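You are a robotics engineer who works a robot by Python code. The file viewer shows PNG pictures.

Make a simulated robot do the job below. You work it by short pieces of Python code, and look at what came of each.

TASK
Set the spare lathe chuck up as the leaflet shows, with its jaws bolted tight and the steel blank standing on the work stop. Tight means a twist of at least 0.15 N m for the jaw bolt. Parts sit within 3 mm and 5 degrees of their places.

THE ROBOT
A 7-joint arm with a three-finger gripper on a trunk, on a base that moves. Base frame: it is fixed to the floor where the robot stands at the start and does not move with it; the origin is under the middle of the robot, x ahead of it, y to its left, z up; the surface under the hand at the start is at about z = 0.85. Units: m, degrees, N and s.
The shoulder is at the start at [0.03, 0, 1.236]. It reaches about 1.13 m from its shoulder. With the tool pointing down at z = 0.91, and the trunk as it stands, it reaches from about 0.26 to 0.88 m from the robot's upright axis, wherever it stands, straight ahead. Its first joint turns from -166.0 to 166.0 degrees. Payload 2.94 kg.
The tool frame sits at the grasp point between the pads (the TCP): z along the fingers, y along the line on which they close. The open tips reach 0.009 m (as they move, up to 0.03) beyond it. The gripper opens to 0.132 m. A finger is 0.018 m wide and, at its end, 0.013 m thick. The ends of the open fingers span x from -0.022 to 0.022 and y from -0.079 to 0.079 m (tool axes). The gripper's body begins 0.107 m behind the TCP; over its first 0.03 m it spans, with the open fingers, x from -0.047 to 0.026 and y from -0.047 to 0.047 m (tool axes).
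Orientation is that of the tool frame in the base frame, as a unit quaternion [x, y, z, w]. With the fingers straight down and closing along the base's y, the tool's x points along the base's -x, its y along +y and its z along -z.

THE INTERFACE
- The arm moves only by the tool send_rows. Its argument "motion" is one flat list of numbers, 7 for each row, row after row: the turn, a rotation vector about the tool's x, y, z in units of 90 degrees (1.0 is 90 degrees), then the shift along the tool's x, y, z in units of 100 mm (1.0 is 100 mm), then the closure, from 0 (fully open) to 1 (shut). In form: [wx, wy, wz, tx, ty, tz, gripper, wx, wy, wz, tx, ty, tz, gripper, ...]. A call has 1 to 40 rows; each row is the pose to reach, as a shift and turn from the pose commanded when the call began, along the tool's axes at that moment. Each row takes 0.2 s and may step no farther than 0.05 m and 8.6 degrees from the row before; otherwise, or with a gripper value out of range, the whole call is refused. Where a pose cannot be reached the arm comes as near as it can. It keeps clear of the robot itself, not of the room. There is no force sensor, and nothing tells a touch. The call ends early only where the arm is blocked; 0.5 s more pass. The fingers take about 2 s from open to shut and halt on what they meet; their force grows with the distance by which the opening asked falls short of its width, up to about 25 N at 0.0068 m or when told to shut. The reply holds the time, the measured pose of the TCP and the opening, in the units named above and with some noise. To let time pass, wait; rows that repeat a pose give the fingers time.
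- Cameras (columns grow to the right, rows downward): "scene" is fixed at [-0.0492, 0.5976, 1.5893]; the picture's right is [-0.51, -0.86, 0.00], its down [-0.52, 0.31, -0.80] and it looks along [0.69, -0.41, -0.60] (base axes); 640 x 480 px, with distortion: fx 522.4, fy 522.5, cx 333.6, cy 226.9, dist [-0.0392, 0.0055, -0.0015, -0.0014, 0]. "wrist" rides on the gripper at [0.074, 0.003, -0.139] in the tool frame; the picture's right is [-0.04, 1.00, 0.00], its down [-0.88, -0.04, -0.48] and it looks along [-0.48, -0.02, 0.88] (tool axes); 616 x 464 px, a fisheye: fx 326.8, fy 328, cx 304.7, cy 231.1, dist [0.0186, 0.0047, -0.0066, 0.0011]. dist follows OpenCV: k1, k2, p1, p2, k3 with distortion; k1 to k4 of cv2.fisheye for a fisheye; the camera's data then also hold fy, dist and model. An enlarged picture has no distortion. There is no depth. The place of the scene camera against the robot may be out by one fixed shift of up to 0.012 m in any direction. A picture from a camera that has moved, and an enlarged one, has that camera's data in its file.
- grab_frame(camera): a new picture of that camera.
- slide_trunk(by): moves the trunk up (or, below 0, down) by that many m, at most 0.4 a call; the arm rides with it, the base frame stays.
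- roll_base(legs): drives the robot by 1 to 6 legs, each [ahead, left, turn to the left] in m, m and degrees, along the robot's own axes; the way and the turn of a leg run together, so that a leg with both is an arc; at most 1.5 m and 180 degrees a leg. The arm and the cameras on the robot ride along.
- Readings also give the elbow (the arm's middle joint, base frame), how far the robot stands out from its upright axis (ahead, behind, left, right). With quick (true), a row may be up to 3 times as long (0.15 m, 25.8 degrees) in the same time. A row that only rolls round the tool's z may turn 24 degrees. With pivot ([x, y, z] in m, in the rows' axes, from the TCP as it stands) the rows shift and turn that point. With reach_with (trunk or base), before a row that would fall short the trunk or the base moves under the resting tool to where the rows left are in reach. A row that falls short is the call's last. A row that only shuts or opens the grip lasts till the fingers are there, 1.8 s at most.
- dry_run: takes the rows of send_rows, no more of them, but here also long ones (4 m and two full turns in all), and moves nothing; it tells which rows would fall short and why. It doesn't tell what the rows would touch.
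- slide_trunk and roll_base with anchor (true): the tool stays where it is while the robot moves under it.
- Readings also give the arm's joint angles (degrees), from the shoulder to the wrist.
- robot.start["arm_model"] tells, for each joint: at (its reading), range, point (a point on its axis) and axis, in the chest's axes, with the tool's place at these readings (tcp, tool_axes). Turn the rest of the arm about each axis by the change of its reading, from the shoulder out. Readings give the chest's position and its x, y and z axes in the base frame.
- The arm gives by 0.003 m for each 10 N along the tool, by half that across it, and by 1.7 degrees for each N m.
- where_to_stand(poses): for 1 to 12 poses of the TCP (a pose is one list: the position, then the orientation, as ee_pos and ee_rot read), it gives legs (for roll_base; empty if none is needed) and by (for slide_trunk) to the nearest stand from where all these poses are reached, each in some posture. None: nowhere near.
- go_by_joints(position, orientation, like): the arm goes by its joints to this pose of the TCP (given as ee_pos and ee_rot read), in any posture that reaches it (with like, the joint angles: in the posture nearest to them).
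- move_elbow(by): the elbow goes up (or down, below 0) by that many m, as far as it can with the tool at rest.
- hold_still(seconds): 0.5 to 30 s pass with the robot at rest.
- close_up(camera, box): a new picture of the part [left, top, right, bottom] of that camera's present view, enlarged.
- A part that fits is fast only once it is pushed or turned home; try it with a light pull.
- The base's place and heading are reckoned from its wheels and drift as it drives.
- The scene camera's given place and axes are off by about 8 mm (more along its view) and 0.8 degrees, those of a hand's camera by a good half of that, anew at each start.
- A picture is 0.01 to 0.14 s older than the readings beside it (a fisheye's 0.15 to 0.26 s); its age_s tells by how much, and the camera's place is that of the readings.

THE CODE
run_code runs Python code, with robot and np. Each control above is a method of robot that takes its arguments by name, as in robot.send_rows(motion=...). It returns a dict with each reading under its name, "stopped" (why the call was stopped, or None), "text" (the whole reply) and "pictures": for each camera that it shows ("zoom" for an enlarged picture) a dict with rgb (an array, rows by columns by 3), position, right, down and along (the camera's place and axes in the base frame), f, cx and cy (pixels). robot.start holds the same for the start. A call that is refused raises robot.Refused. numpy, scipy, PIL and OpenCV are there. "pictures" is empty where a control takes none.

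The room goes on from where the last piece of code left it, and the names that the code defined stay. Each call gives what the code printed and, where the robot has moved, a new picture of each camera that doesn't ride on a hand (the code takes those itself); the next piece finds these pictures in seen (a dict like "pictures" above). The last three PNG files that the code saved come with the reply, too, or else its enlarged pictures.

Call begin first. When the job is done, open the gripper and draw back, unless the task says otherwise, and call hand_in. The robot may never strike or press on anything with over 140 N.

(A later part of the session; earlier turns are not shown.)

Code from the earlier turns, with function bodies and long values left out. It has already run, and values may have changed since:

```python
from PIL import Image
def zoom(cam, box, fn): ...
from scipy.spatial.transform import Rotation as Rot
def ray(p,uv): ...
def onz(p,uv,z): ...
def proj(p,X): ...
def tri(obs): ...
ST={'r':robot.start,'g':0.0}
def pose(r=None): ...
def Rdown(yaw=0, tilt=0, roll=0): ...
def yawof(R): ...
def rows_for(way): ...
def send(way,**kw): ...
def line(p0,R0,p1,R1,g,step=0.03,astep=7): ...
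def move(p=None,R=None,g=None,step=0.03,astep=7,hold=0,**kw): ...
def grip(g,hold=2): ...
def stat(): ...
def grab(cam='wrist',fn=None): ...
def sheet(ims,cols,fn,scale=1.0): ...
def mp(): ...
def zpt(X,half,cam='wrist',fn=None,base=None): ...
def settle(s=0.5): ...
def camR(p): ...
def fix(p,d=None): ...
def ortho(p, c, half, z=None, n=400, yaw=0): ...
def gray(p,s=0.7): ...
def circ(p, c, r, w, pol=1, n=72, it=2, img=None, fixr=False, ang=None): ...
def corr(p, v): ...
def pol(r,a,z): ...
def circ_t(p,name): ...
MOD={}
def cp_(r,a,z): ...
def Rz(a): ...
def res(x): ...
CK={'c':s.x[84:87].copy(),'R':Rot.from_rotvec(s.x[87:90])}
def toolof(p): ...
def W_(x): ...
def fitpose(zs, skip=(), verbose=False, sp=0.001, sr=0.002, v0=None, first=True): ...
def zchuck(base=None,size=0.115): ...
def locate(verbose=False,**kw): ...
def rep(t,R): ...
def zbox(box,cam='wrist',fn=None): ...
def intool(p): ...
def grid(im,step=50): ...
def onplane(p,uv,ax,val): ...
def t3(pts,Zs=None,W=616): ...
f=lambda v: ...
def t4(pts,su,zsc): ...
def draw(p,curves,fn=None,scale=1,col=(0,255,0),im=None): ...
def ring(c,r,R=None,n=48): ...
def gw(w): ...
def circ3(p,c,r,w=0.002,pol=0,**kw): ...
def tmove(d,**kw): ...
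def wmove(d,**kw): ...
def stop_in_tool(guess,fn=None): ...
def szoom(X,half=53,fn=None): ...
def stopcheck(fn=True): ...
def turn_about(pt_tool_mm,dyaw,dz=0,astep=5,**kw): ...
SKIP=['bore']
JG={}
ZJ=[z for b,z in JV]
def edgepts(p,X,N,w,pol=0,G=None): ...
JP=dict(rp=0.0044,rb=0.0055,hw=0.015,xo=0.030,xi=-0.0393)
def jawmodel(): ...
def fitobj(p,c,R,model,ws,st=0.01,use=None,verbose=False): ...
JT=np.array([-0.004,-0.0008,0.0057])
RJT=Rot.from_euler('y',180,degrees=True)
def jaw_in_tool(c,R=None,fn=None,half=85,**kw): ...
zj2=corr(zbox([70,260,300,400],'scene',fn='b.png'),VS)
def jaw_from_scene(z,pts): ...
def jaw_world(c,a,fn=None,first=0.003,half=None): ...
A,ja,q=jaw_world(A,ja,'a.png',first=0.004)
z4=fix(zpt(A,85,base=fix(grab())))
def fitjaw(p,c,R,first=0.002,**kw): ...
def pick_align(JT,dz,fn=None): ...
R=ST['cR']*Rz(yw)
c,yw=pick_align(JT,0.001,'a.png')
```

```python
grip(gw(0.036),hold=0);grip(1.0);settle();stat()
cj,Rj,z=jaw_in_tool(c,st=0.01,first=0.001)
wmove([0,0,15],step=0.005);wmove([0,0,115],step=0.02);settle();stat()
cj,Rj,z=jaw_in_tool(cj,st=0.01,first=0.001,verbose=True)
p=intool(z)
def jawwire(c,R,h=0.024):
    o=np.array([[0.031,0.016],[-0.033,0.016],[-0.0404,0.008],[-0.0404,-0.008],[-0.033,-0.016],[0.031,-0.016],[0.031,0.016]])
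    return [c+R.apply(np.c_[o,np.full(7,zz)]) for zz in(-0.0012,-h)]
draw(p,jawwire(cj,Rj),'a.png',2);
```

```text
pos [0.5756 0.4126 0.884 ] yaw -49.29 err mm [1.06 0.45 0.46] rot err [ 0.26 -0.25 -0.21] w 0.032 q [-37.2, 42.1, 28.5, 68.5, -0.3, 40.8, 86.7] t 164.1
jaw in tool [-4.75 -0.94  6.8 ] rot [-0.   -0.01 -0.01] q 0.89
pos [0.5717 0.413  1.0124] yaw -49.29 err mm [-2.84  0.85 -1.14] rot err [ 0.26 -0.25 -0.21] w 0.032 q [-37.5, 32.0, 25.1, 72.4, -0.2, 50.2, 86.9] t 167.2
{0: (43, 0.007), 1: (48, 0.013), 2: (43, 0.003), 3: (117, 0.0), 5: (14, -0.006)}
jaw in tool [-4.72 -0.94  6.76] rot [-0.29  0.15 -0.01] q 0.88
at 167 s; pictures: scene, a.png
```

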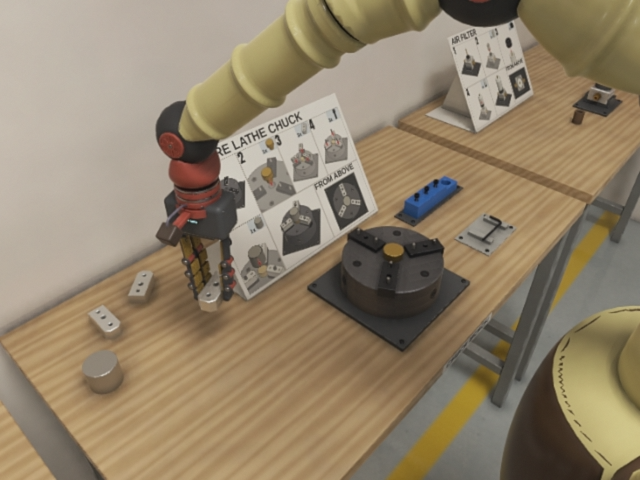

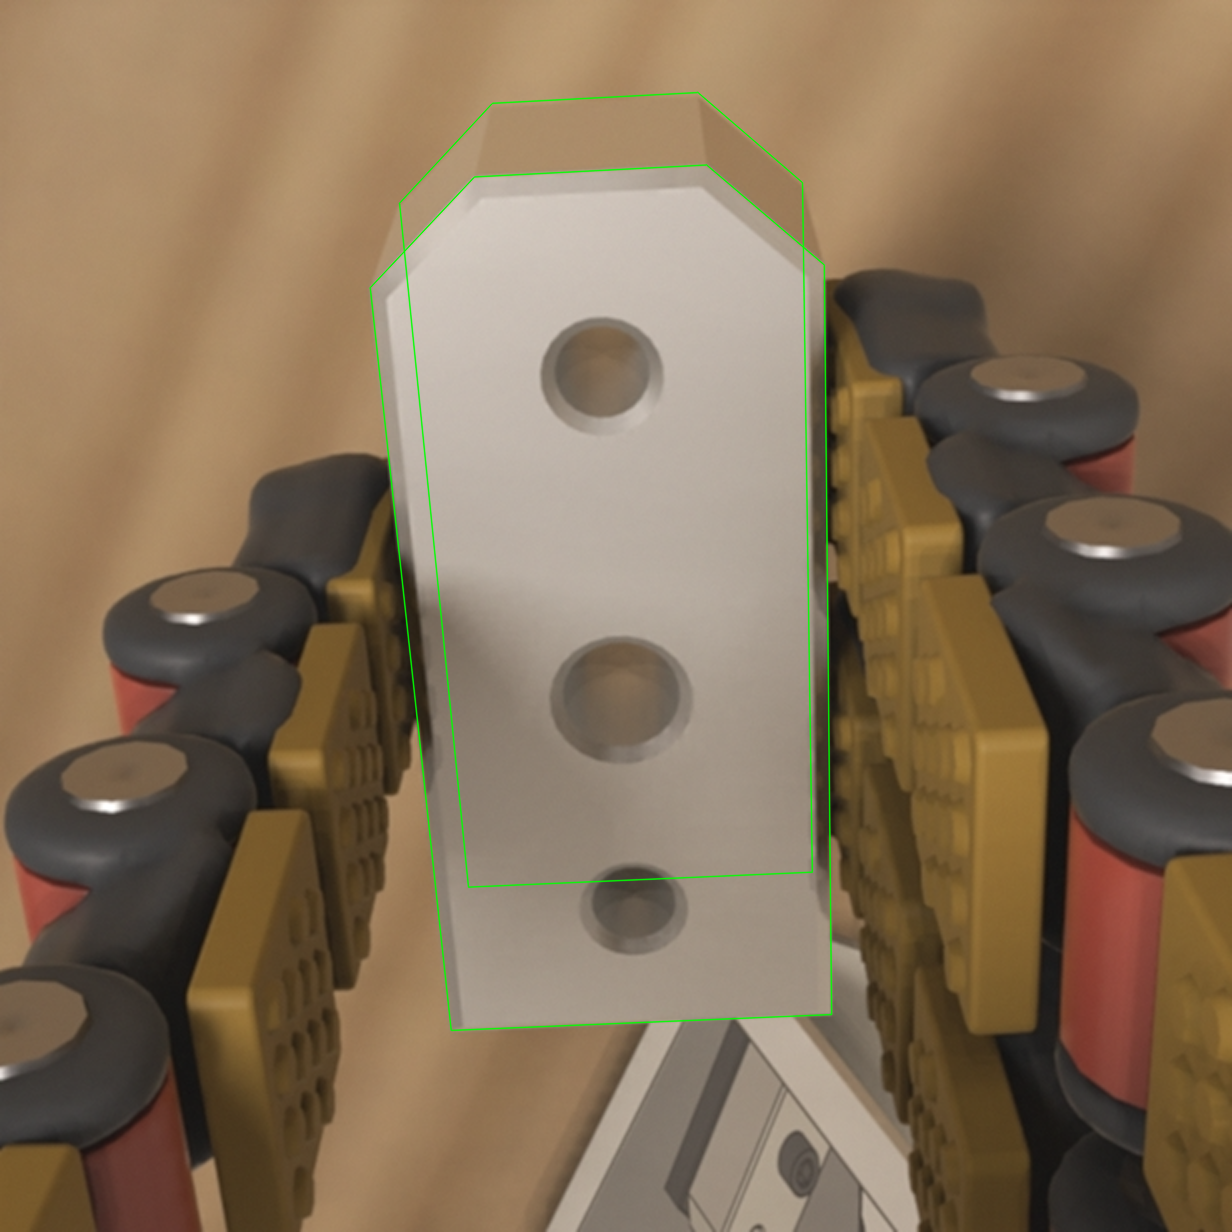

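```python
def visible(b,X,m=25):
    u=proj(b,X); return m<u[0]<616-m and 8<u[1]<375
def locate2(verbose=False,maxn=4,half=75):
    b=grab(); bf=fix(b); todo=[n for n in ['s0','s1','s2','pi0','pi1','pi2','po0','po1','po2','h0','h1','h2'] if n not in SKIP and visible(bf,W_(MOD[n][0]))]
    zs=[]
    while todo and len(zs)<maxn:
        n=todo[0]; u=proj(bf,W_(MOD[n][0])); near=[k for k in todo if np.abs(proj(bf,W_(MOD[k][0]))-u).max()<half*1.2]
        U=np.array([proj(bf,W_(MOD[k][0])) for k in near]); uc=(U.min(0)+U.max(0))/2
        uc=np.clip(uc,half,[616-half,464-half]); zs.append(fix(zbox([uc[0]-half,uc[1]-half,uc[0]+half,uc[1]+half])))
        todo=[k for k in todo if k!=n and np.abs(proj(bf,W_(MOD[k][0]))-uc).max()>half-15]
    v,ob=fitpose(zs,skip=SKIP,verbose=verbose); p=corr(bf,v); t,R=toolof(p); return t,R,p,v
def jaw_target(i,dz=0): 
    return W_(cp_(0.069,120*i,0.034+dz)), CK['R']*Rz(120*i)
def jaw_err(i,t,R,cj,Rj):
    c=t+R.apply(cj); Rw=R*Rj; ct,Rt=jaw_target(i)
    rv=np.degrees((Rt.inv()*Rw).as_rotvec())
    eb=[Rt.inv().apply(c+Rw.apply([x,0,-0.024])-(ct+Rt.apply([x,0,-0.024])))*1000 for x in(-0.026,0.019)]
    print('  bottom err inner',eb[0].round(2),'outer',eb[1].round(2),'rot',rv.round(2))
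    return c+Rw.apply([-0.0035,0,-0.024])-(ct+Rt.apply([-0.0035,0,-0.024])), Rw*Rt.inv()
ij=2
ct,Rt=jaw_target(ij,0.045); R=Rt*Rj.inv()
wmove([0,0,20])
move([0.53,0.2,1.035],Rdown(-80)); move(ct-R.apply(cj),R); wmove([0,0,-29],step=0.01); settle(); stat()
grab(fn='a.png')
t,R,p,v=locate2(True);rep(t,R); cj,Rj,z=jaw_in_tool(cj,Rj,st=0.01,first=0); e,Re=jaw_err(ij,t,R,cj,Rj)
zs=szoom(jaw_target(ij)[0],40); draw(zs,jawwire(t+R.apply(cj),R*Rj),'b.png',2);
```

```text
pos [0.5265 0.0016 0.996 ] yaw -104.13 err mm [0.78 0.41 0.15] rot err [-0.13  0.11  0.15] w 0.032 q [0.0, 9.9, 36.6, 100.2, 0.1, 33.2, 104.0] t 173.2
['s0', 's1', 'h0', 'pi0', 'po0', 's1', 'h1', 'pi1', 'po1'] rms 0.92 [ 0.9    -0.1398  0.6492] [0.0687 0.0019 0.0765]
true [ 0.5261 -0.0006  0.9985] true-cmd [ 0.41 -1.81  2.61] rot [ 0.09 -0.18 -0.07] read-cmd [0.8 0.4 0.1]
jaw in tool [-4.72 -0.95  6.77] rot [-0.28  0.04 -0.  ] q 0.91
  bottom err inner [ 1.65  0.94 18.59] outer [ 1.65  0.88 18.58] rot [ 0.15  0.01 -0.07]
at 173 s; pictures: scene, a.png, b.png
```

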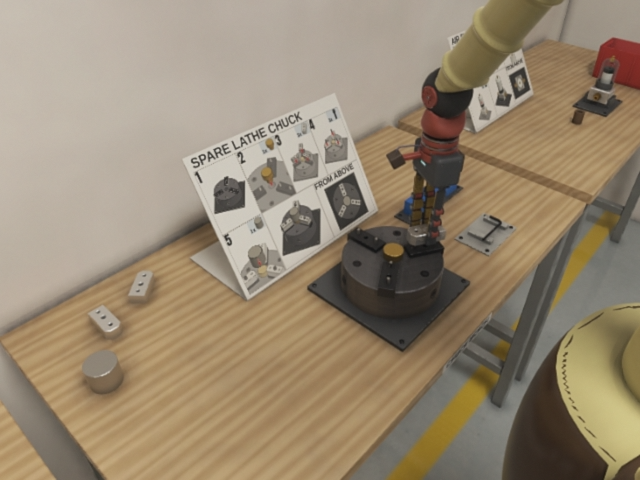

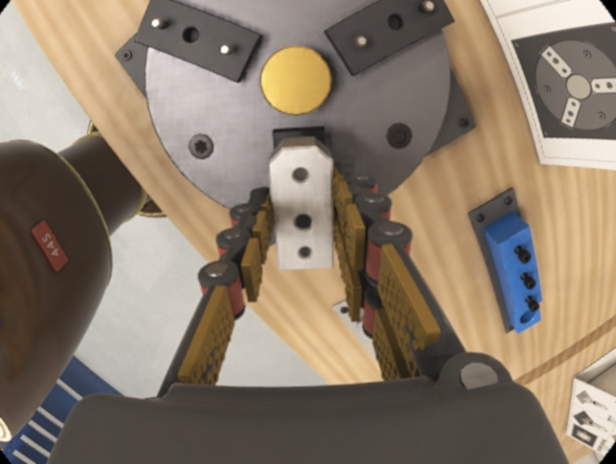

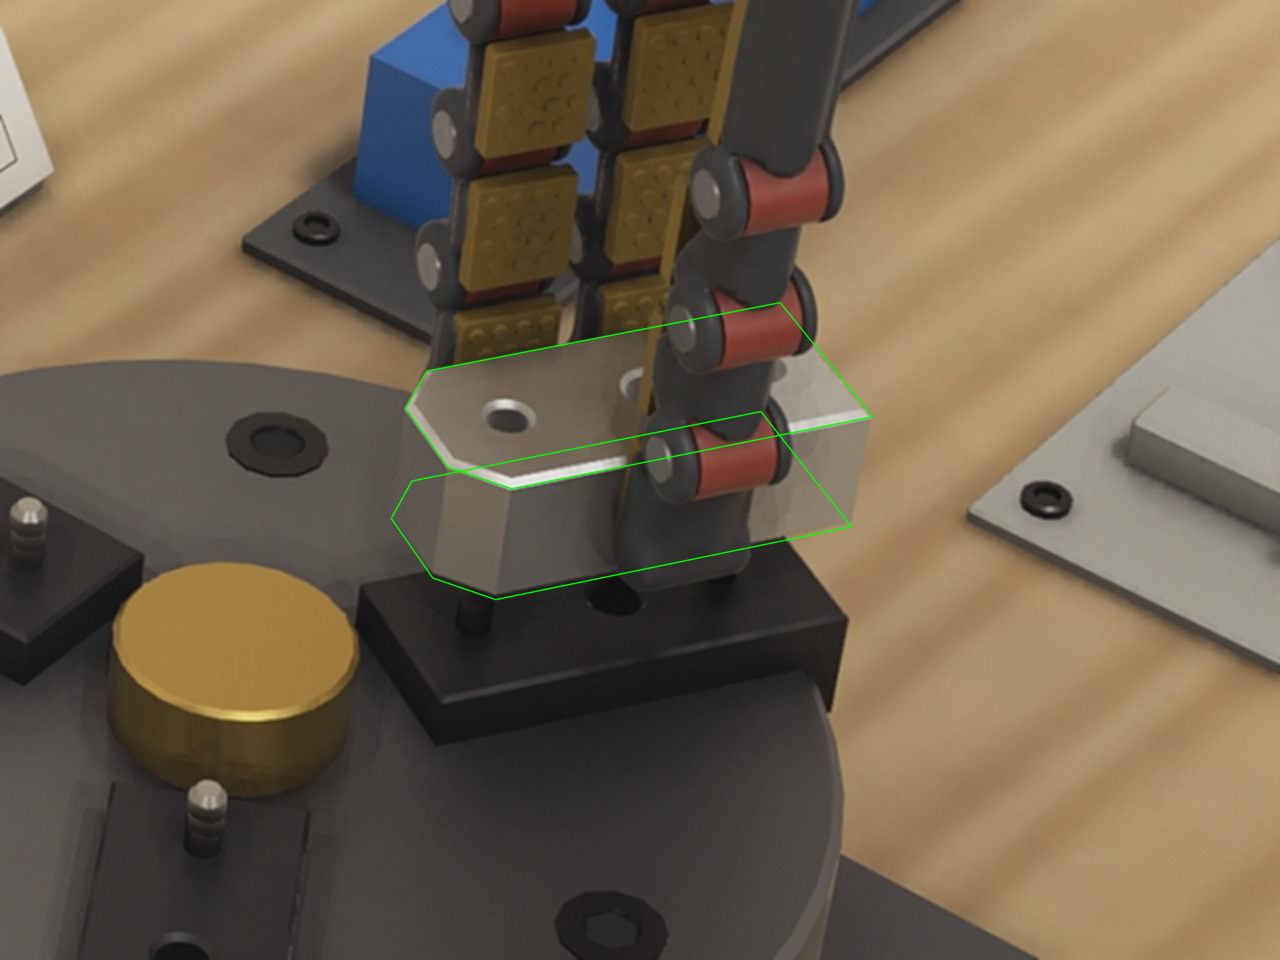

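```python
def jaw_measure(i,fn=None):
    global cj,Rj
    t,R,p,v=locate2(); cj,Rj,z=jaw_in_tool(cj,Rj,st=0.01,first=0,fn=fn); print('  true-cmd',((t-ST['cp'])*1000).round(2)); return jaw_err(i,t,R,cj,Rj)
def jaw_servo(i,e,Re,h,tol=0.00045,n=5):
    for k in range(n):
        rv=Re.as_rotvec(); Rc=Rot.from_rotvec(-rv*np.array([0,0,1])) if abs(np.degrees(rv[2]))>0.25 else Rot.identity()
        move(ST['cp']-e+[0,0,h],Rc*ST['cR'],step=0.003);settle(); e,Re=jaw_measure(i)
        if np.hypot(*e[:2])<tol and abs(np.degrees(Re.as_rotvec()[2]))<0.5: return e,Re,True
    return e,Re,False
e,Re,ok=jaw_servo(ij,e,Re,0.0145); print(ok)
if ok:
    wmove([0,0,-(e[2]*1000-8)],step=0.002);settle(); e,Re=jaw_measure(ij)
szoom(jaw_target(ij)[0],40,'a.png');
```

```text
jaw in tool [-4.72 -0.95  6.78] rot [-0.21  0.02  0.  ] q 0.93
  true-cmd [ 0.19 -0.33  2.45]
  bottom err inner [-1.41 -0.56 14.35] outer [-1.41 -0.63 14.31] rot [ 0.08  0.04 -0.09]
jaw in tool [-4.72 -0.95  6.78] rot [-0.22  0.04  0.01] q 0.92
  true-cmd [-0.38 -0.54  2.29]
  bottom err inner [ 0.33 -0.46 14.37] outer [ 0.33 -0.54 14.32] rot [ 0.1   0.05 -0.11]
jaw in tool [-4.72 -0.95  6.76] rot [-0.3   0.03  0.01] q 0.92
  true-cmd [-0.29 -0.59  2.19]
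  bottom err inner [ 0.04  0.16 14.42] outer [ 0.04  0.09 14.4 ] rot [ 0.15  0.02 -0.09]
True
jaw in tool [-4.72 -0.96  6.77] rot [-0.2   0.05  0.01] q 0.93
  true-cmd [ 0.4  -0.54  3.89]
  bottom err inner [-0.18  0.59  9.71] outer [-0.18  0.53  9.69] rot [-0.26  0.03 -0.08]
at 178 s; pictures: scene, a.png
```

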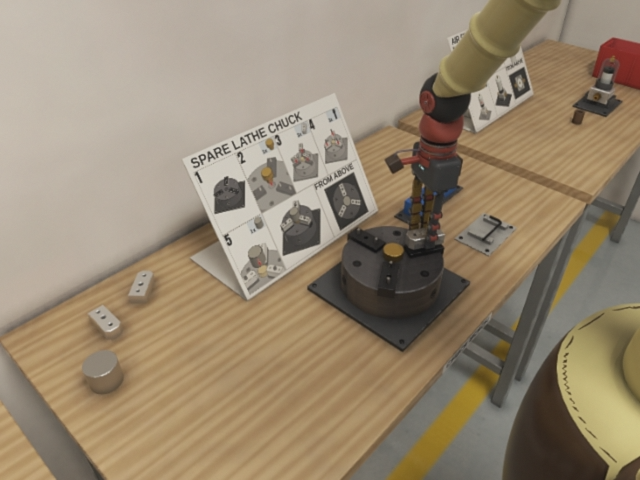

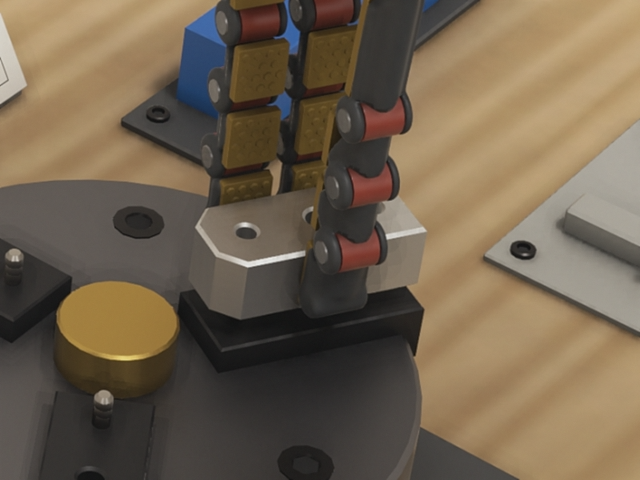

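```python
move(ST['cp']-[e[0],e[1],0.002],step=0.002);settle(); e,Re=jaw_measure(ij)
```

```text
jaw in tool [-4.73 -0.96  6.78] rot [-0.14 -0.    0.01] q 0.94
  true-cmd [ 0.79 -0.35  2.03]
  bottom err inner [-0.25  0.4   5.82] outer [-0.25  0.38  5.84] rot [-0.17 -0.02 -0.02]
at 179 s; pictures: scene, 439_zoom.png, 440_zoom.png, 442_zoom.png
```

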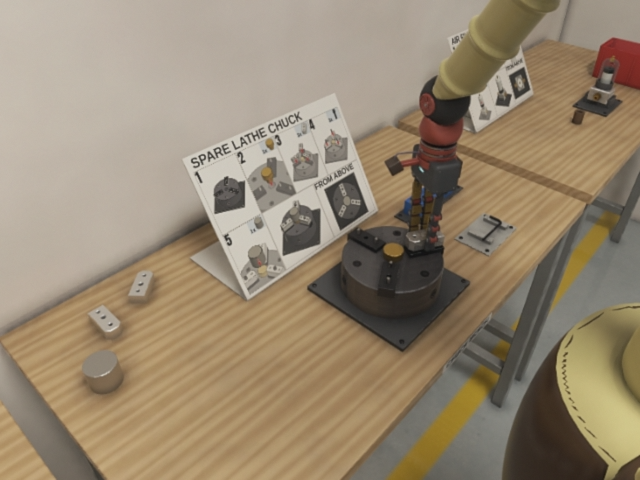

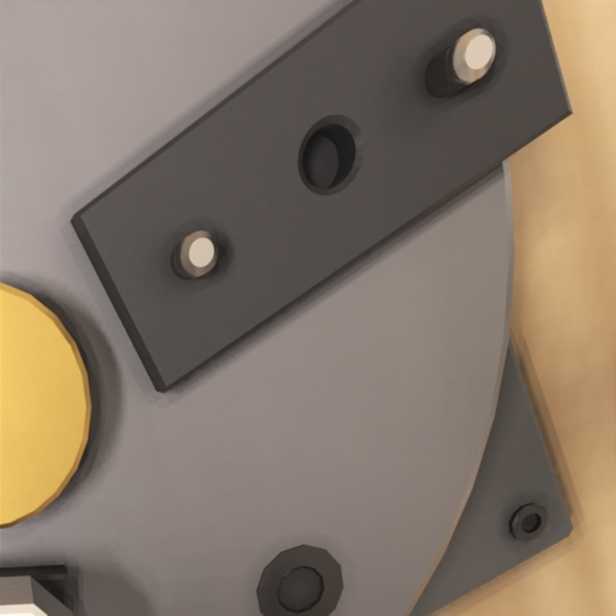

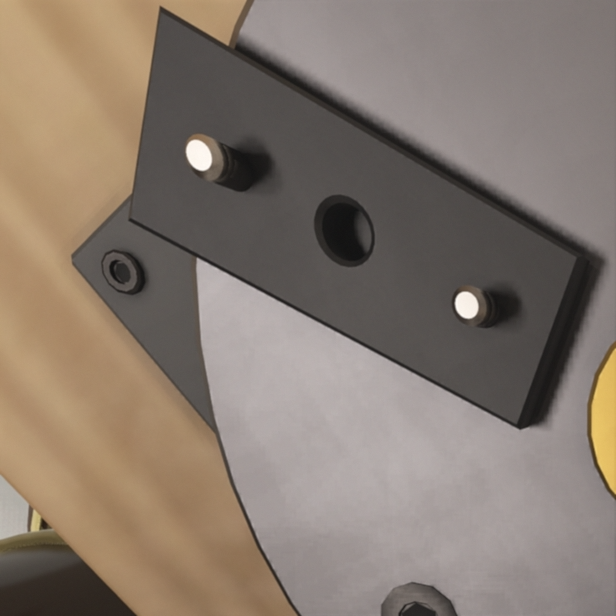

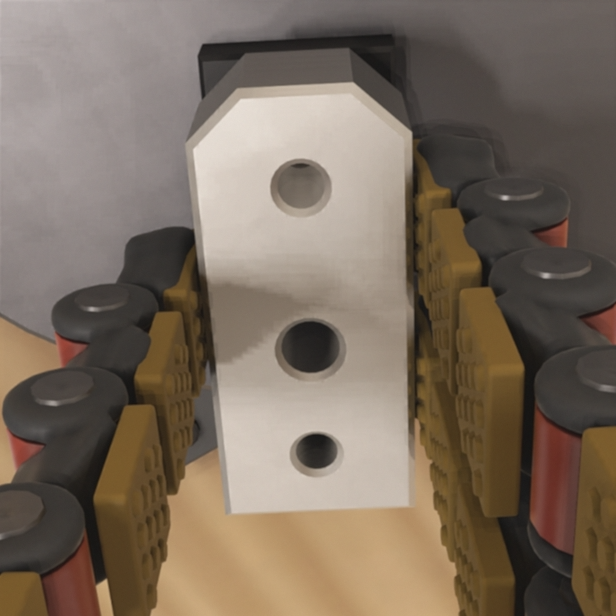

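```python
move(ST['cp']-[0,0,e[2]+0.0015],step=0.002);settle(); e,Re=jaw_measure(ij)
def jaw_release(i):
    grip(gw(0.046),hold=4); wmove([0,0,45],step=0.01); settle()
    t,R,p,v=locate2(); ct,Rt=jaw_target(i); z=corr(fix(zpt(ct,75,base=p)),v)
    c,Rw,q=fitjaw(z,ct,Rt,first=0.001,st=0.01); print('placed',(Rt.inv().apply(c-ct)*1000).round(2),np.degrees((Rt.inv()*Rw).as_rotvec()).round(2),q)
    zs=szoom(ct,40); draw(zs,jawwire(ct,Rt),'a.png',1.5)
if abs(e[2])<0.0006:
    jaw_release(ij); SKIP+=['pi2','po2','h2']
```

```text
jaw in tool [-4.72 -0.95  6.77] rot [-0.09 -0.    0.01] q 0.92
  true-cmd [ 0.73 -0.25  3.53]
  bottom err inner [-0.29  0.35 -0.03] outer [-0.29  0.33  0.04] rot [-0.13 -0.1  -0.03]
placed [-0.25  0.43 -0.  ] [ 0.05 -0.12 -0.  ] 0.9602649006622517
at 184 s; pictures: scene, a.png
```

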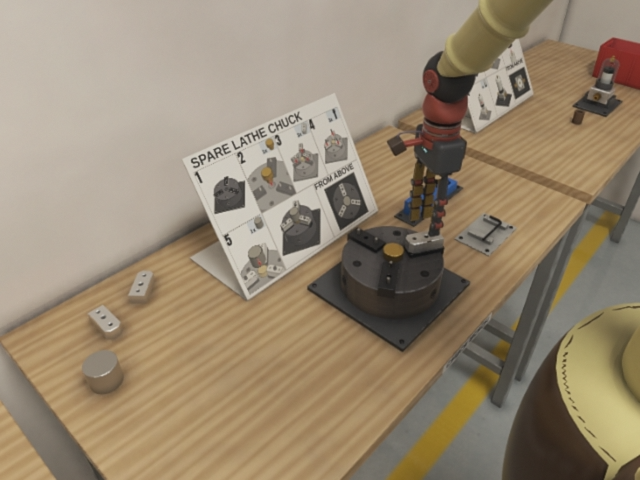

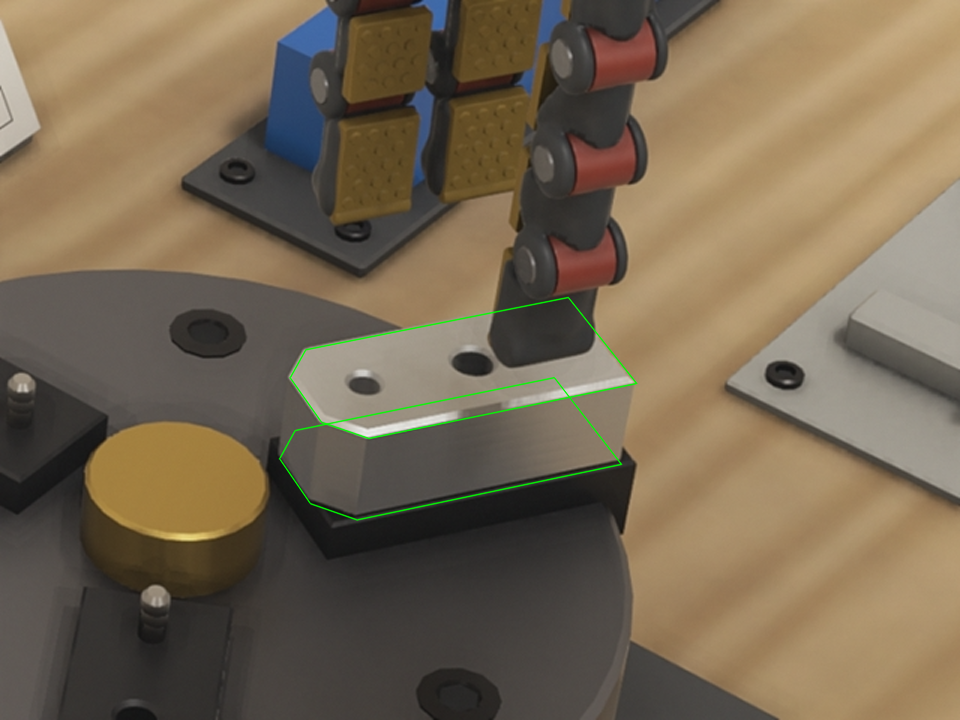

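```python
wmove([0,0,60])
move([0.33,0.30,1.15],Rdown(-60),g=0,step=0.04);settle();p1=grab()
move([0.33,0.30,1.15],Rdown(130),step=0.04,astep=8);settle();p2=grab();stat()
sheet([p1['rgb'],p2['rgb']],2,'a.png')
for n in 'BC':
    c,a=JG[n]; print(n,robot.where_to_stand(poses=[list(map(float,np.r_[c[:2],z_,Rdown(a).as_quat()])) for z_ in (0.883,1.0)])['text'])
```

```text
pos [0.3291 0.3012 1.1501] yaw -127.95 err mm [-0.9  1.2  0.1] rot err [   0.12   -0.06 -102.05] w 0.1319 q [-44.9, -8.6, 29.7, 111.0, 0.2, 47.8, 172.5] t 190.8
B legs: [[0.225, 0.15, 0.0]]
by: 0.1
C legs: [[0.15, 0.225, 0.0]]
by: 0.1
at 191 s; pictures: scene, a.png
```

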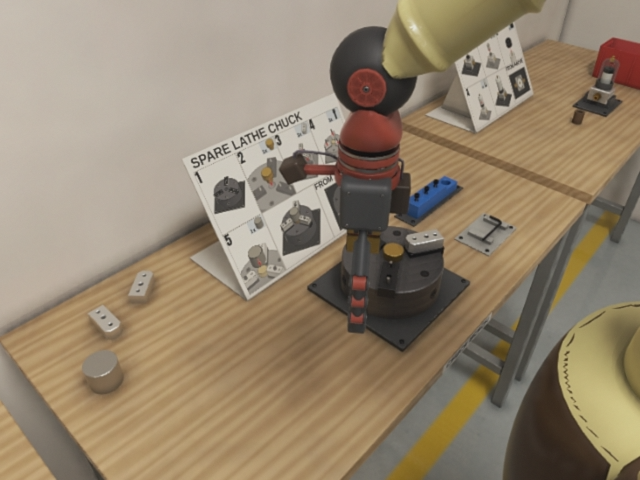

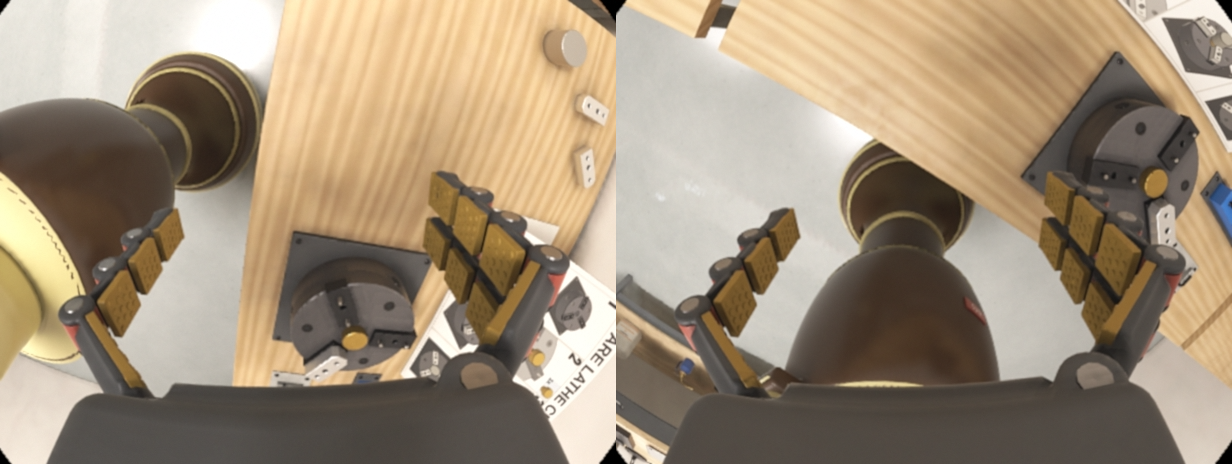

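```python
def send(way,**kw):
    r=None
    for i in range(0,len(way),40):
        w=way[i:i+40]
        r=robot.send_rows(motion=rows_for(w),**kw); ST['r']=r
        ST['cp'],ST['cR'],ST['g']=np.array(w[-1][0],float),w[-1][1],w[-1][2]
        p,R=pose()
        if r['stopped'] or 'short' in r['text'] or np.linalg.norm(p-ST['cp'])>0.015 or (R.inv()*ST['cR']).magnitude()>np.radians(8):
            print('NOT REACHED',r['stopped'],r['text']); ST['cp'],ST['cR']=pose(); raise RuntimeError('not reached')
    return r
def line(p0,R0,p1,R1,g,step=0.03,astep=7):
    p0=np.array(p0,float);p1=np.array(p1,float)
    dy=(yawof(R1)-yawof(R0)+180)%360-180; q7=ST['r']['joint angles'][6]
    daz=np.degrees(np.arctan2(p1[1]-BASE[1],p1[0]-BASE[0])-np.arctan2(p0[1]-BASE[1],p0[0]-BASE[0]))
    if q7-dy+daz>171: dy+=360
    elif q7-dy+daz<-171: dy-=360
    assert abs(q7-dy+daz)<=171.5,('q7',q7-dy+daz)
    rv=((Rz(dy)*R0).inv()*R1).as_rotvec()
    n=max(1,int(np.ceil(max(np.linalg.norm(p1-p0)/step,(abs(dy)+np.degrees(np.linalg.norm(rv)))/astep)-1e-9)))
    return [(p0+(p1-p0)*k/n,Rz(dy*k/n)*R0*Rot.from_rotvec(rv*k/n),g) for k in range(1,n+1)]
BASE=np.zeros(2)
print(ST['r']['text'])
ST['cR']=Rdown(yawof(pose()[1]))
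move(R=Rdown(-90),astep=5);settle();stat()
```

```text
clock: 190.8
ee_pos: [0.3291, 0.3012, 1.1501]
ee_rot: [0.899, 0.439, 0.0, -0.001]
grip_width: 0.1319
joint angles: [-44.9, -8.6, 29.7, 111.0, 0.2, 47.8, 172.5]
elbow: [0.0913, 0.0588, 1.6684]
trunk travel left (down, up): [-0.315, 0.225]
robot x, y, heading: [-0.0016, -0.0029, 0.1]
stands out: [0.412, 0.27, 0.381, 0.27]
chest position: [0.0025, 0.0034, 1.2516]
chest axes: [[1.0, 0.0, -0.0023], [0.0, 1.0, -0.0027], [0.0023, 0.0027, 1.0]]
pos [0.3292 0.3004 1.1506] yaw -89.84 err mm [-0.8  0.4  0.6] rot err [ 0.16  0.16 -0.16] w 0.1319 q [-44.9, -8.7, 29.7, 111.0, 0.4, 47.9, 134.5] t 193.5
at 193 s; pictures: scene
```

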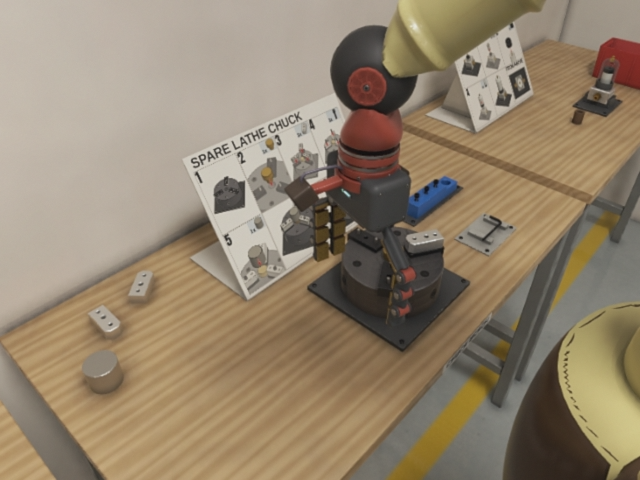

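```python
move(R=Rdown(0),astep=8)
before=ST['r']; e0=(ST['cp']-mp())
r=robot.roll_base(legs=[[0.01,0.14,0.0]]); ST['r']=r; print(r['text'])
def resync():
    p,R=pose(); ST['cp']=p; ST['cR']=Rdown(yawof(R))
resync(); BASE=np.array(r['robot x, y, heading'][:2])
move([0.53,0.064,1.06],Rdown(16),g=0.0);settle();stat()
t,R,p,v=locate(True,skip=SKIP,sp=0.005,sr=0.01); Image.fromarray(p['rgb']).save('a.png')
```

```text
clock: 198.3
ee_pos: [0.338, 0.4414, 1.1482]
ee_rot: [-0.004, 1.0, -0.001, -0.002]
grip_width: 0.1319
joint angles: [-45.1, -8.6, 29.9, 110.8, 0.2, 47.9, 44.8]
elbow: [0.0977, 0.201, 1.6656]
trunk travel left (down, up): [-0.315, 0.225]
robot x, y, heading: [0.0082, 0.1371, 0.4]
stands out: [0.397, 0.274, 0.391, 0.27]
chest position: [0.0128, 0.1422, 1.2515]
chest axes: [[1.0, 0.0065, -0.0026], [-0.0065, 1.0, -0.0037], [0.0026, 0.0037, 1.0]]
pos [0.5307 0.0615 1.0594] yaw 16.21 err mm [ 0.7 -2.5 -0.6] rot err [-0.37  0.18 -0.21] w 0.1319 q [9.2, 5.8, 33.7, 100.5, 0.3, 40.1, -25.2] t 203.0
['s0', 'h0', 'pi0', 'po0', 's1', 'h1', 'pi1', 'po1', 's2'] rms 1.78 [ 0.008  -0.9783 -1.4051] [-0.0117 -0.0433 -0.2068]
at 203 s; pictures: scene, a.png
```

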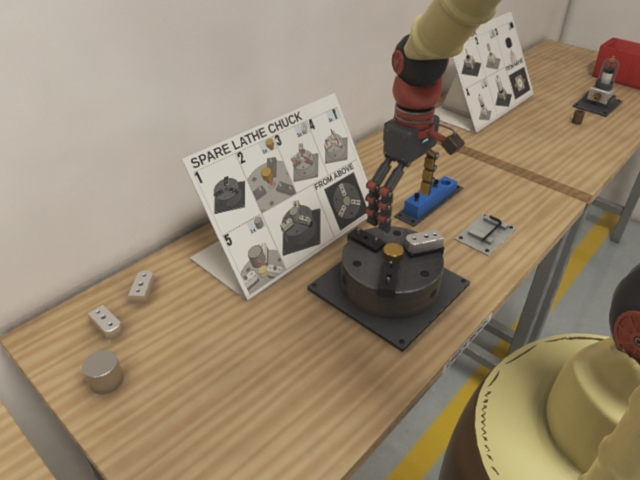

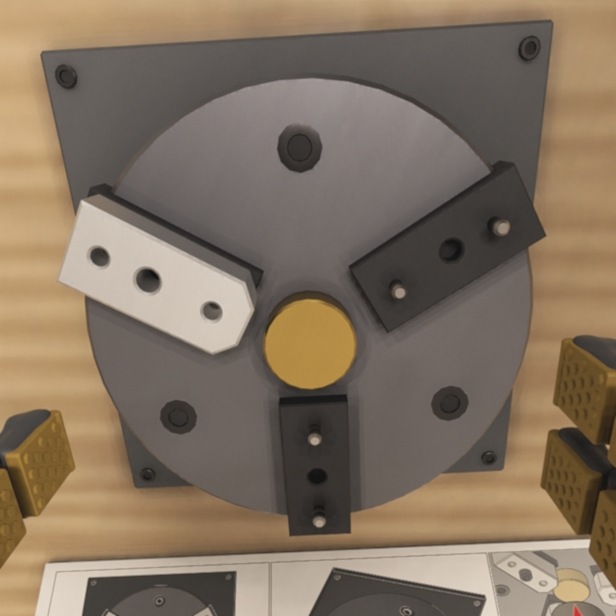

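```python
def fitpose_(zs,**kw):
    kw.setdefault('sp',0.002);kw.setdefault('sr',0.004); return _fitpose(zs,**kw)
_fitpose=fitpose; fitpose=fitpose_
Cc,ca=JG['C']
move([0.52,0.40,1.06],step=0.04)
move([0.68,0.56,1.02],Rdown(ca),g=gw(0.05),step=0.03);settle();stat()
p1=grab(fn='b.png'); zz=zbox([200,200,420,420],fn='c.png')
zj3=zbox([0,260,200,420],'scene',fn='a.png')
```

```text
pos [0.6821 0.5596 1.0196] yaw 15.63 err mm [ 2.1 -0.4 -0.4] rot err [ 0.07  0.36 -0.05] w 0.0497 q [-32.9, 46.3, 18.2, 55.4, 0.3, 59.9, 17.5] t 208.6
at 209 s; pictures: scene, b.png, c.png, a.png
```

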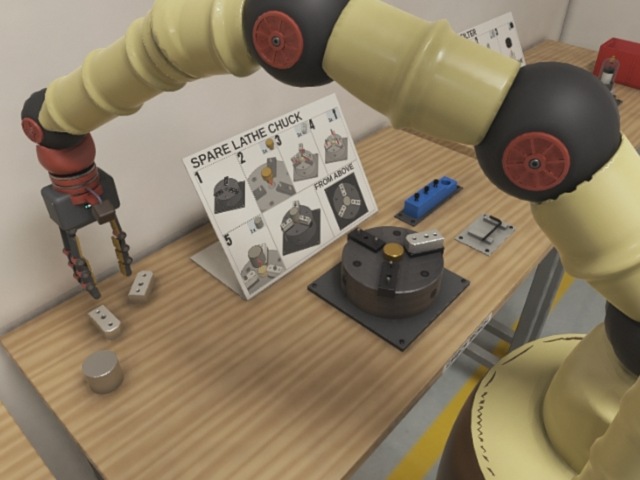

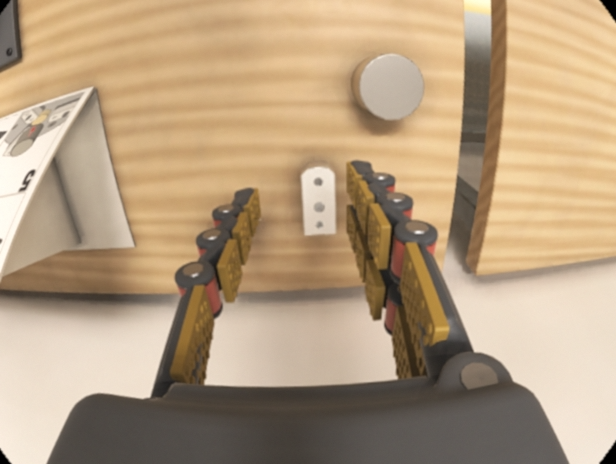

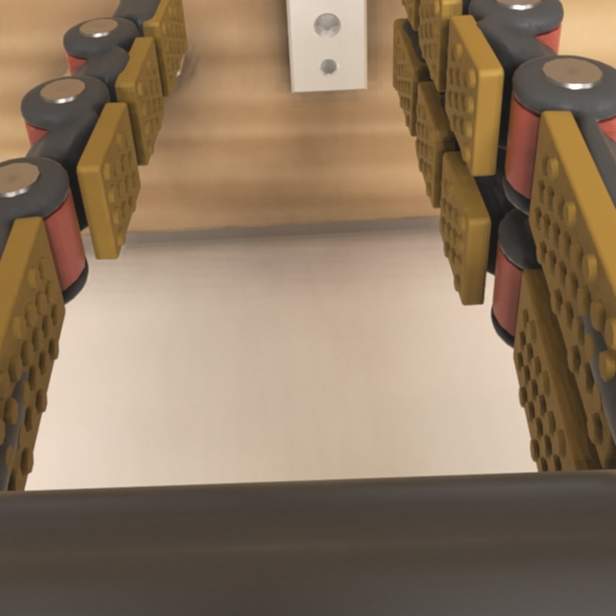

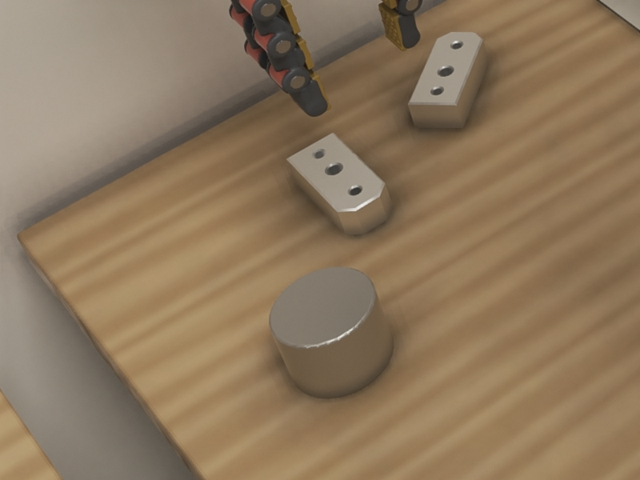

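```python
def pick_jaw(c0,a0,flip=False):
    global cj,Rj,RJT,JT
    RJT=Rot.from_euler('y',180,degrees=True)*(Rz(180) if flip else Rot.identity()); JT=np.array([0.004 if flip else -0.004,-0.0008,0.0063])
    c0,a0,q=jaw_world(c0,a0,first=0.004); assert q>0.7
    c0[2]=0.8775; R=Rdown(a0+(180 if flip else 0))
    move(c0-R.apply(JT)+[0,0,0.04],R,step=0.015);settle();stat()
    c,Rj,z=jaw_in_tool(JT+[0,0,0.04],first=0.004,st=1e-3,fn='a.png'); yw=np.degrees((Rj*RJT.inv()).as_rotvec())[2]
    assert np.linalg.norm(c-JT-[0,0,0.04])<0.007 and abs(yw)<4
    R=ST['cR']*Rz(yw); move(ST['cp']+ST['cR'].apply(c)-R.apply(JT),R,step=0.008);settle();stat()
    c,Rj,z=jaw_in_tool(JT,first=0.003,st=1e-3,fn='a.png'); assert np.linalg.norm(c-JT)<0.004
    if abs(c[1]-JT[1])>0.001 or abs(c[2]-JT[2])>0.0012:
        tmove((c-JT)*1000*[0,1,1]);settle(); c,Rj,z=jaw_in_tool(JT+(c-JT)*[1,0,0],first=0.002,st=1e-3)
    grip(gw(0.036),hold=0);grip(1.0);settle();stat()
    wmove([0,0,15],step=0.005);wmove([0,0,60],step=0.02);settle();stat()
    c[1]=-0.0009; cj,Rj,z=jaw_in_tool(c,st=0.01,first=0.0015,fn='a.png')
pick_jaw(Cc.copy(),ca)
```

```text
jaw [0.7356 0.588  0.87  ] dir 15.50 q 0.27
Traceback (most recent call last):
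  File "code47", line 17, in <module>
    pick_jaw(Cc.copy(),ca)
    ~~~~~~~~^^^^^^^^^^^^^^
  File "code47", line 5, in pick_jaw
    c0,a0,q=jaw_world(c0,a0,first=0.004); assert q>0.7
                                                 ^^^^^
AssertionError
at 209 s; pictures: 492_zoom.png
```

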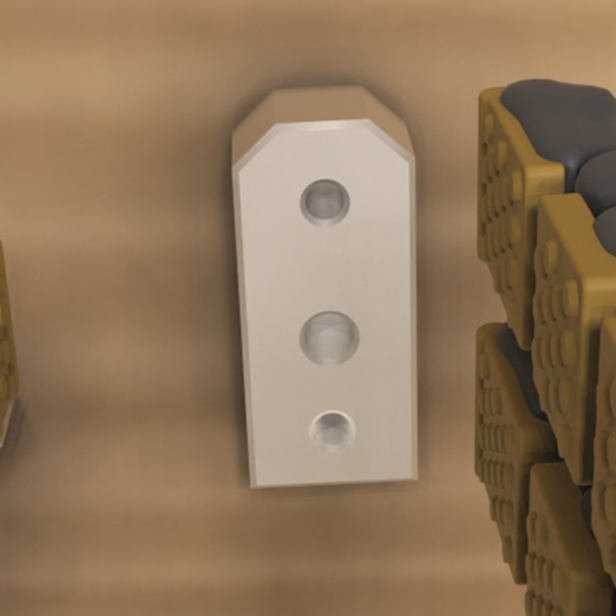

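```python
def fitjaw(p,c,R,first=0.002,**kw):
    X,N,P,K=jawmodel(); M=(X,N,P*0,K); best=None; vb=kw.pop('verbose',False); c1=np.array(c,float);R1=R
    if first:
        cs=[];xs=[]
        for x,r in [(-0.026,0.0041),(0,0.0052),(0.019,0.0041)]:
            cc,rr,e,fr=circ(p,c1+R.apply([x,0,0]),r,first,pol=1,it=4)
            if fr>0.4 and abs(rr-r)<0.001: cs.append(cc);xs.append(x)
        if len(cs)>=2:
            d=R.inv().apply(cs[-1]-cs[0]); R1=R*Rot.from_rotvec([0,0,np.arctan2(d[1],d[0])]); c1=np.mean([q-R1.apply([x,0,0]) for q,x in zip(cs,xs)],0)
    for sc in (1,1.008,0.992,1.016,0.984):
        cc=p['position']+(c1-p['position'])*sc
        o=fitobj(p,cc,R1,M,[(0.0006,range(6)),(0.0005,range(6)),(0.0004,range(6)),(0.0003,range(6))],verbose=vb,**kw)
        if best is None or o[2]>best[2]: best=o
        if best[2]>0.85: break
    return best
pick_jaw(Cc.copy(),ca)
```

```text
jaw [0.7332 0.5875 0.8776] dir 15.49 q 0.88
pos [0.7285 0.5878 0.9236] yaw 15.63 err mm [-0.64  0.6  -0.2 ] rot err [-0.16  0.33 -0.14] w 0.0497 q [-32.7, 64.7, 12.9, 40.2, 0.3, 62.1, 17.3] t 211.2
jaw in tool [-4.32 -2.48 46.47] rot [ 0.26 -0.65 -0.03] q 0.93
pos [0.7275 0.5851 0.8833] yaw 15.63 err mm [-2.4  -0.57 -0.33] rot err [-0.16  0.33 -0.11] w 0.0497 q [-32.6, 67.8, 13.3, 38.8, 0.3, 59.9, 17.2] t 213.9
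jaw in tool [-5.17 -0.1   6.61] rot [ 0.19 -0.65 -0.02] q 0.93
pos [0.7264 0.5857 0.8841] yaw 15.52 err mm [-3.5   0.03  0.47] rot err [0.04 0.58 0.  ] w 0.0319 q [-32.7, 68.0, 13.1, 38.6, 0.3, 60.2, 17.3] t 216.8
pos [0.7276 0.5845 0.9595] yaw 15.63 err mm [-2.3  -1.17  0.87] rot err [-0.16  0.33 -0.11] w 0.0319 q [-32.6, 61.5, 12.7, 41.9, 0.2, 63.7, 17.2] t 219.3
jaw in tool [-5.38 -0.87  6.51] rot [-0.11 -0.54 -0.01] q 0.88
at 219 s; pictures: scene, a.png
```

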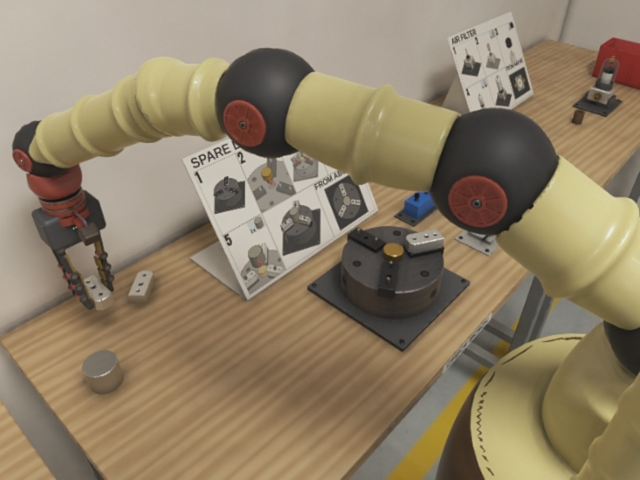

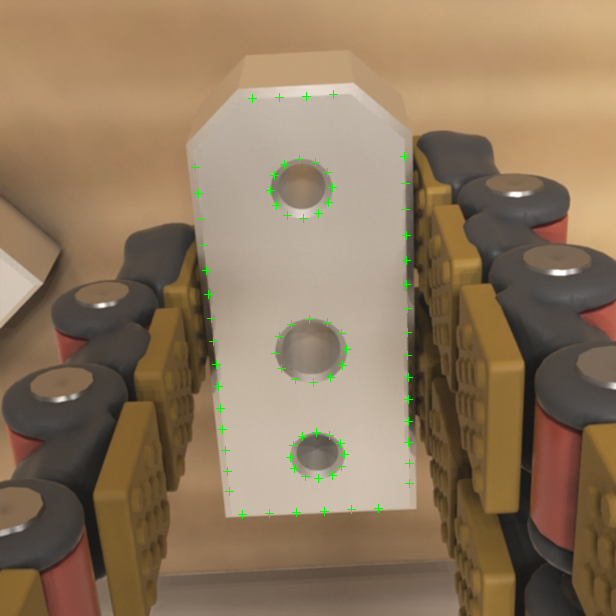

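```python
def add_jaw_feats(i,off):
    for n,x,r in [('ji',-0.026,0.00439),('jo',0.019,0.00439)]:
        MOD['%s%d'%(n,i)]=(cp_(0.069,120*i,0.034)+Rz(120*i).apply([x+off[0]/1000,off[1]/1000,0]),r,0,0.0005)
add_jaw_feats(2,(-0.25,0.43))
def locate2(verbose=False,maxn=4,half=75):
    b=grab(); bf=fix(b); todo=[n for n in sorted(MOD,key=lambda n:(n[0]!='s',n[1]!='i')) if n not in SKIP and visible(bf,W_(MOD[n][0]))]
    zs=[]
    while todo and len(zs)<maxn:
        n=todo[0]; u=proj(bf,W_(MOD[n][0])); near=[k for k in todo if np.abs(proj(bf,W_(MOD[k][0]))-u).max()<half*1.2]
        U=np.array([proj(bf,W_(MOD[k][0])) for k in near]); uc=(U.min(0)+U.max(0))/2; uc=np.clip(uc,u-half+22,u+half-22)
        uc=np.clip(uc,half,[616-half,464-half]); zs.append(fix(zbox([uc[0]-half,uc[1]-half,uc[0]+half,uc[1]+half])))
        todo=[k for k in todo if k!=n and np.abs(proj(bf,W_(MOD[k][0]))-uc).max()>half-15]
    v,ob=fitpose(zs,skip=SKIP,verbose=verbose); p=corr(bf,v); t,R=toolof(p); p['nfeat']=len(set(ob))
    if len(set(ob))<3: print('  few features',ob)
    return t,R,p,v
ij=0
ct,Rt=jaw_target(ij,0.045); R=Rt*Rj.inv()
move([0.66,0.54,1.04]);move([0.52,0.40,1.04]); move([0.56,0.15,1.04],R); move(ct-R.apply(cj),R); wmove([0,0,-28],step=0.01); settle(); stat()
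grab(fn='a.png')
t,R,p,v=locate2(True);rep(t,R); cj,Rj,z=jaw_in_tool(cj,Rj,st=0.01,first=0); e,Re=jaw_err(ij,t,R,cj,Rj)
zs=szoom(jaw_target(ij)[0],40); draw(zs,jawwire(t+R.apply(cj),R*Rj),'b.png',1.5);
```

```text
pos [0.6    0.0806 0.9978] yaw 15.98 err mm [-1.24 -1.62  1.09] rot err [-0.19  0.16  0.03] w 0.0319 q [6.1, 18.1, 34.1, 89.5, -0.2, 38.7, -21.7] t 230.1
['s1', 's2', 'h1', 'pi1', 'po1'] rms 0.21 [-1.3257 -1.1324  0.8405] [ 0.0441  0.0541 -0.1122]
true [0.5996 0.079  0.9992] true-cmd [-1.61 -3.2   2.47] rot [ 0.12  0.35 -0.09] read-cmd [-1.2 -1.6  1.1]
jaw in tool [-5.39 -0.92  6.67] rot [-0.3  -0.52  0.  ] q 0.85
  bottom err inner [-2.6  -2.46 19.43] outer [-2.61 -2.54 19.18] rot [ 0.41  0.32 -0.11]
at 230 s; pictures: scene, a.png, b.png
```

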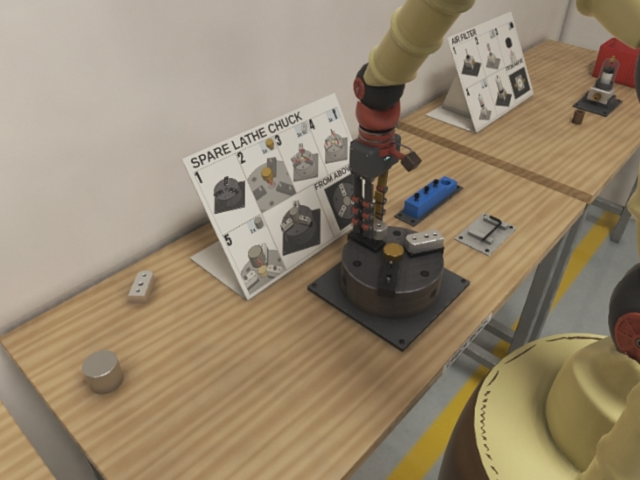

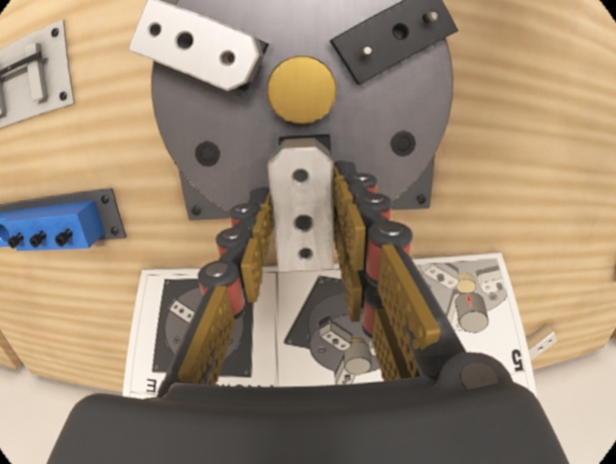

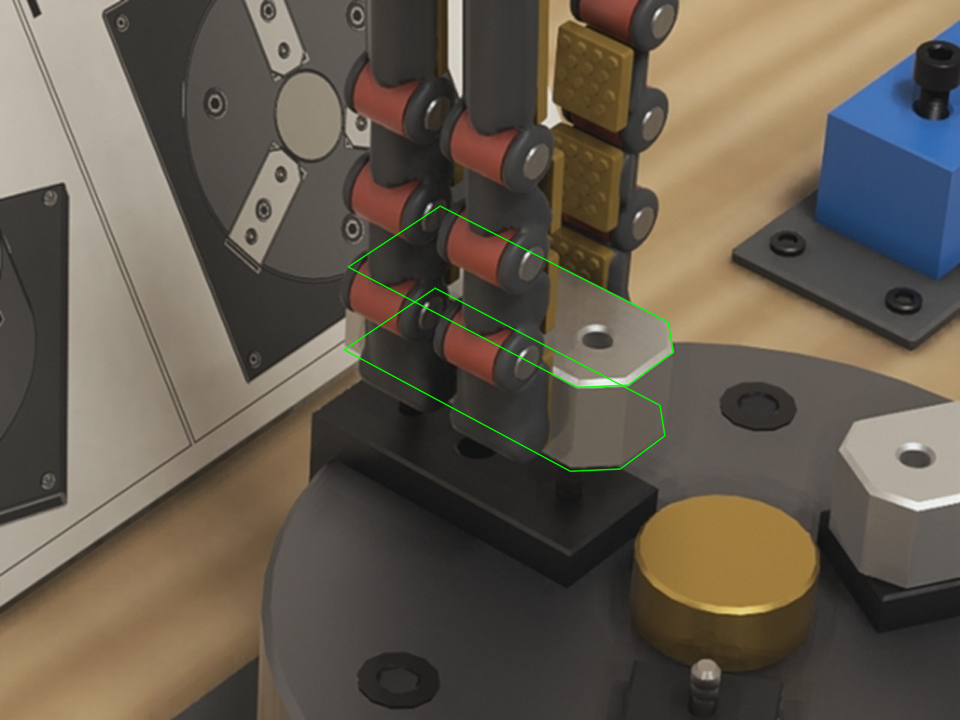

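```python
def jaw_insert(i,e,Re):
    e,Re,ok=jaw_servo(i,e,Re,0.0140,n=6); assert ok
    lag0=None
    for h in (0.009,0.005,-0.0015):
        for k in range(3):
            dz=max(e[2]-h,0)
            z0=e[2]; dz=min(dz,0.0065)
            move(ST['cp']-[e[0]*0.8,e[1]*0.8,dz if k==0 else 0.0005],step=0.002);settle(); e,Re=jaw_measure(i)
            if e[2]<max(h,0)+(0.0015 if h>0 else 0.0004): break
        else:
            print('held up'); return e,Re,False
    return e,Re,True
e,Re,ok=jaw_insert(ij,e,Re)
if ok:
    jaw_release(ij); SKIP+=['pi0','po0','h0']
```

```text
jaw in tool [-5.39 -0.87  6.54] rot [ 0.06 -0.48  0.  ] q 0.92
  true-cmd [-1.31 -3.02  2.06]
  bottom err inner [ 0.34  0.01 13.85] outer [ 0.34 -0.06 13.59] rot [ 0.    0.33 -0.08]
jaw in tool [-5.39 -0.92  6.68] rot [ 0.04 -0.46  0.01] q 0.92
  true-cmd [-1.07 -2.55  2.75]
  bottom err inner [0.42 0.39 9.7 ] outer [0.42 0.29 9.4 ] rot [ 0.02  0.39 -0.12]
jaw in tool [-5.38 -0.88  6.52] rot [-0.54 -0.57 -0.  ] q 0.88
  true-cmd [-1.17 -2.26  0.03]
  bottom err inner [0.08 0.66 2.55] outer [0.08 0.62 2.32] rot [ 0.57  0.3  -0.05]
jaw in tool [-5.39 -0.92  6.67] rot [-0.53 -0.53  0.01] q 0.89
  true-cmd [-1.12 -2.08  1.61]
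  bottom err inner [ 0.21  0.27 -0.  ] outer [ 0.21  0.21 -0.14] rot [ 0.55  0.17 -0.08]
placed [ 0.34 -0.02 -0.1 ] [ 0.06 -0.08 -0.09] 0.956953642384106
at 239 s; pictures: scene, a.png
```

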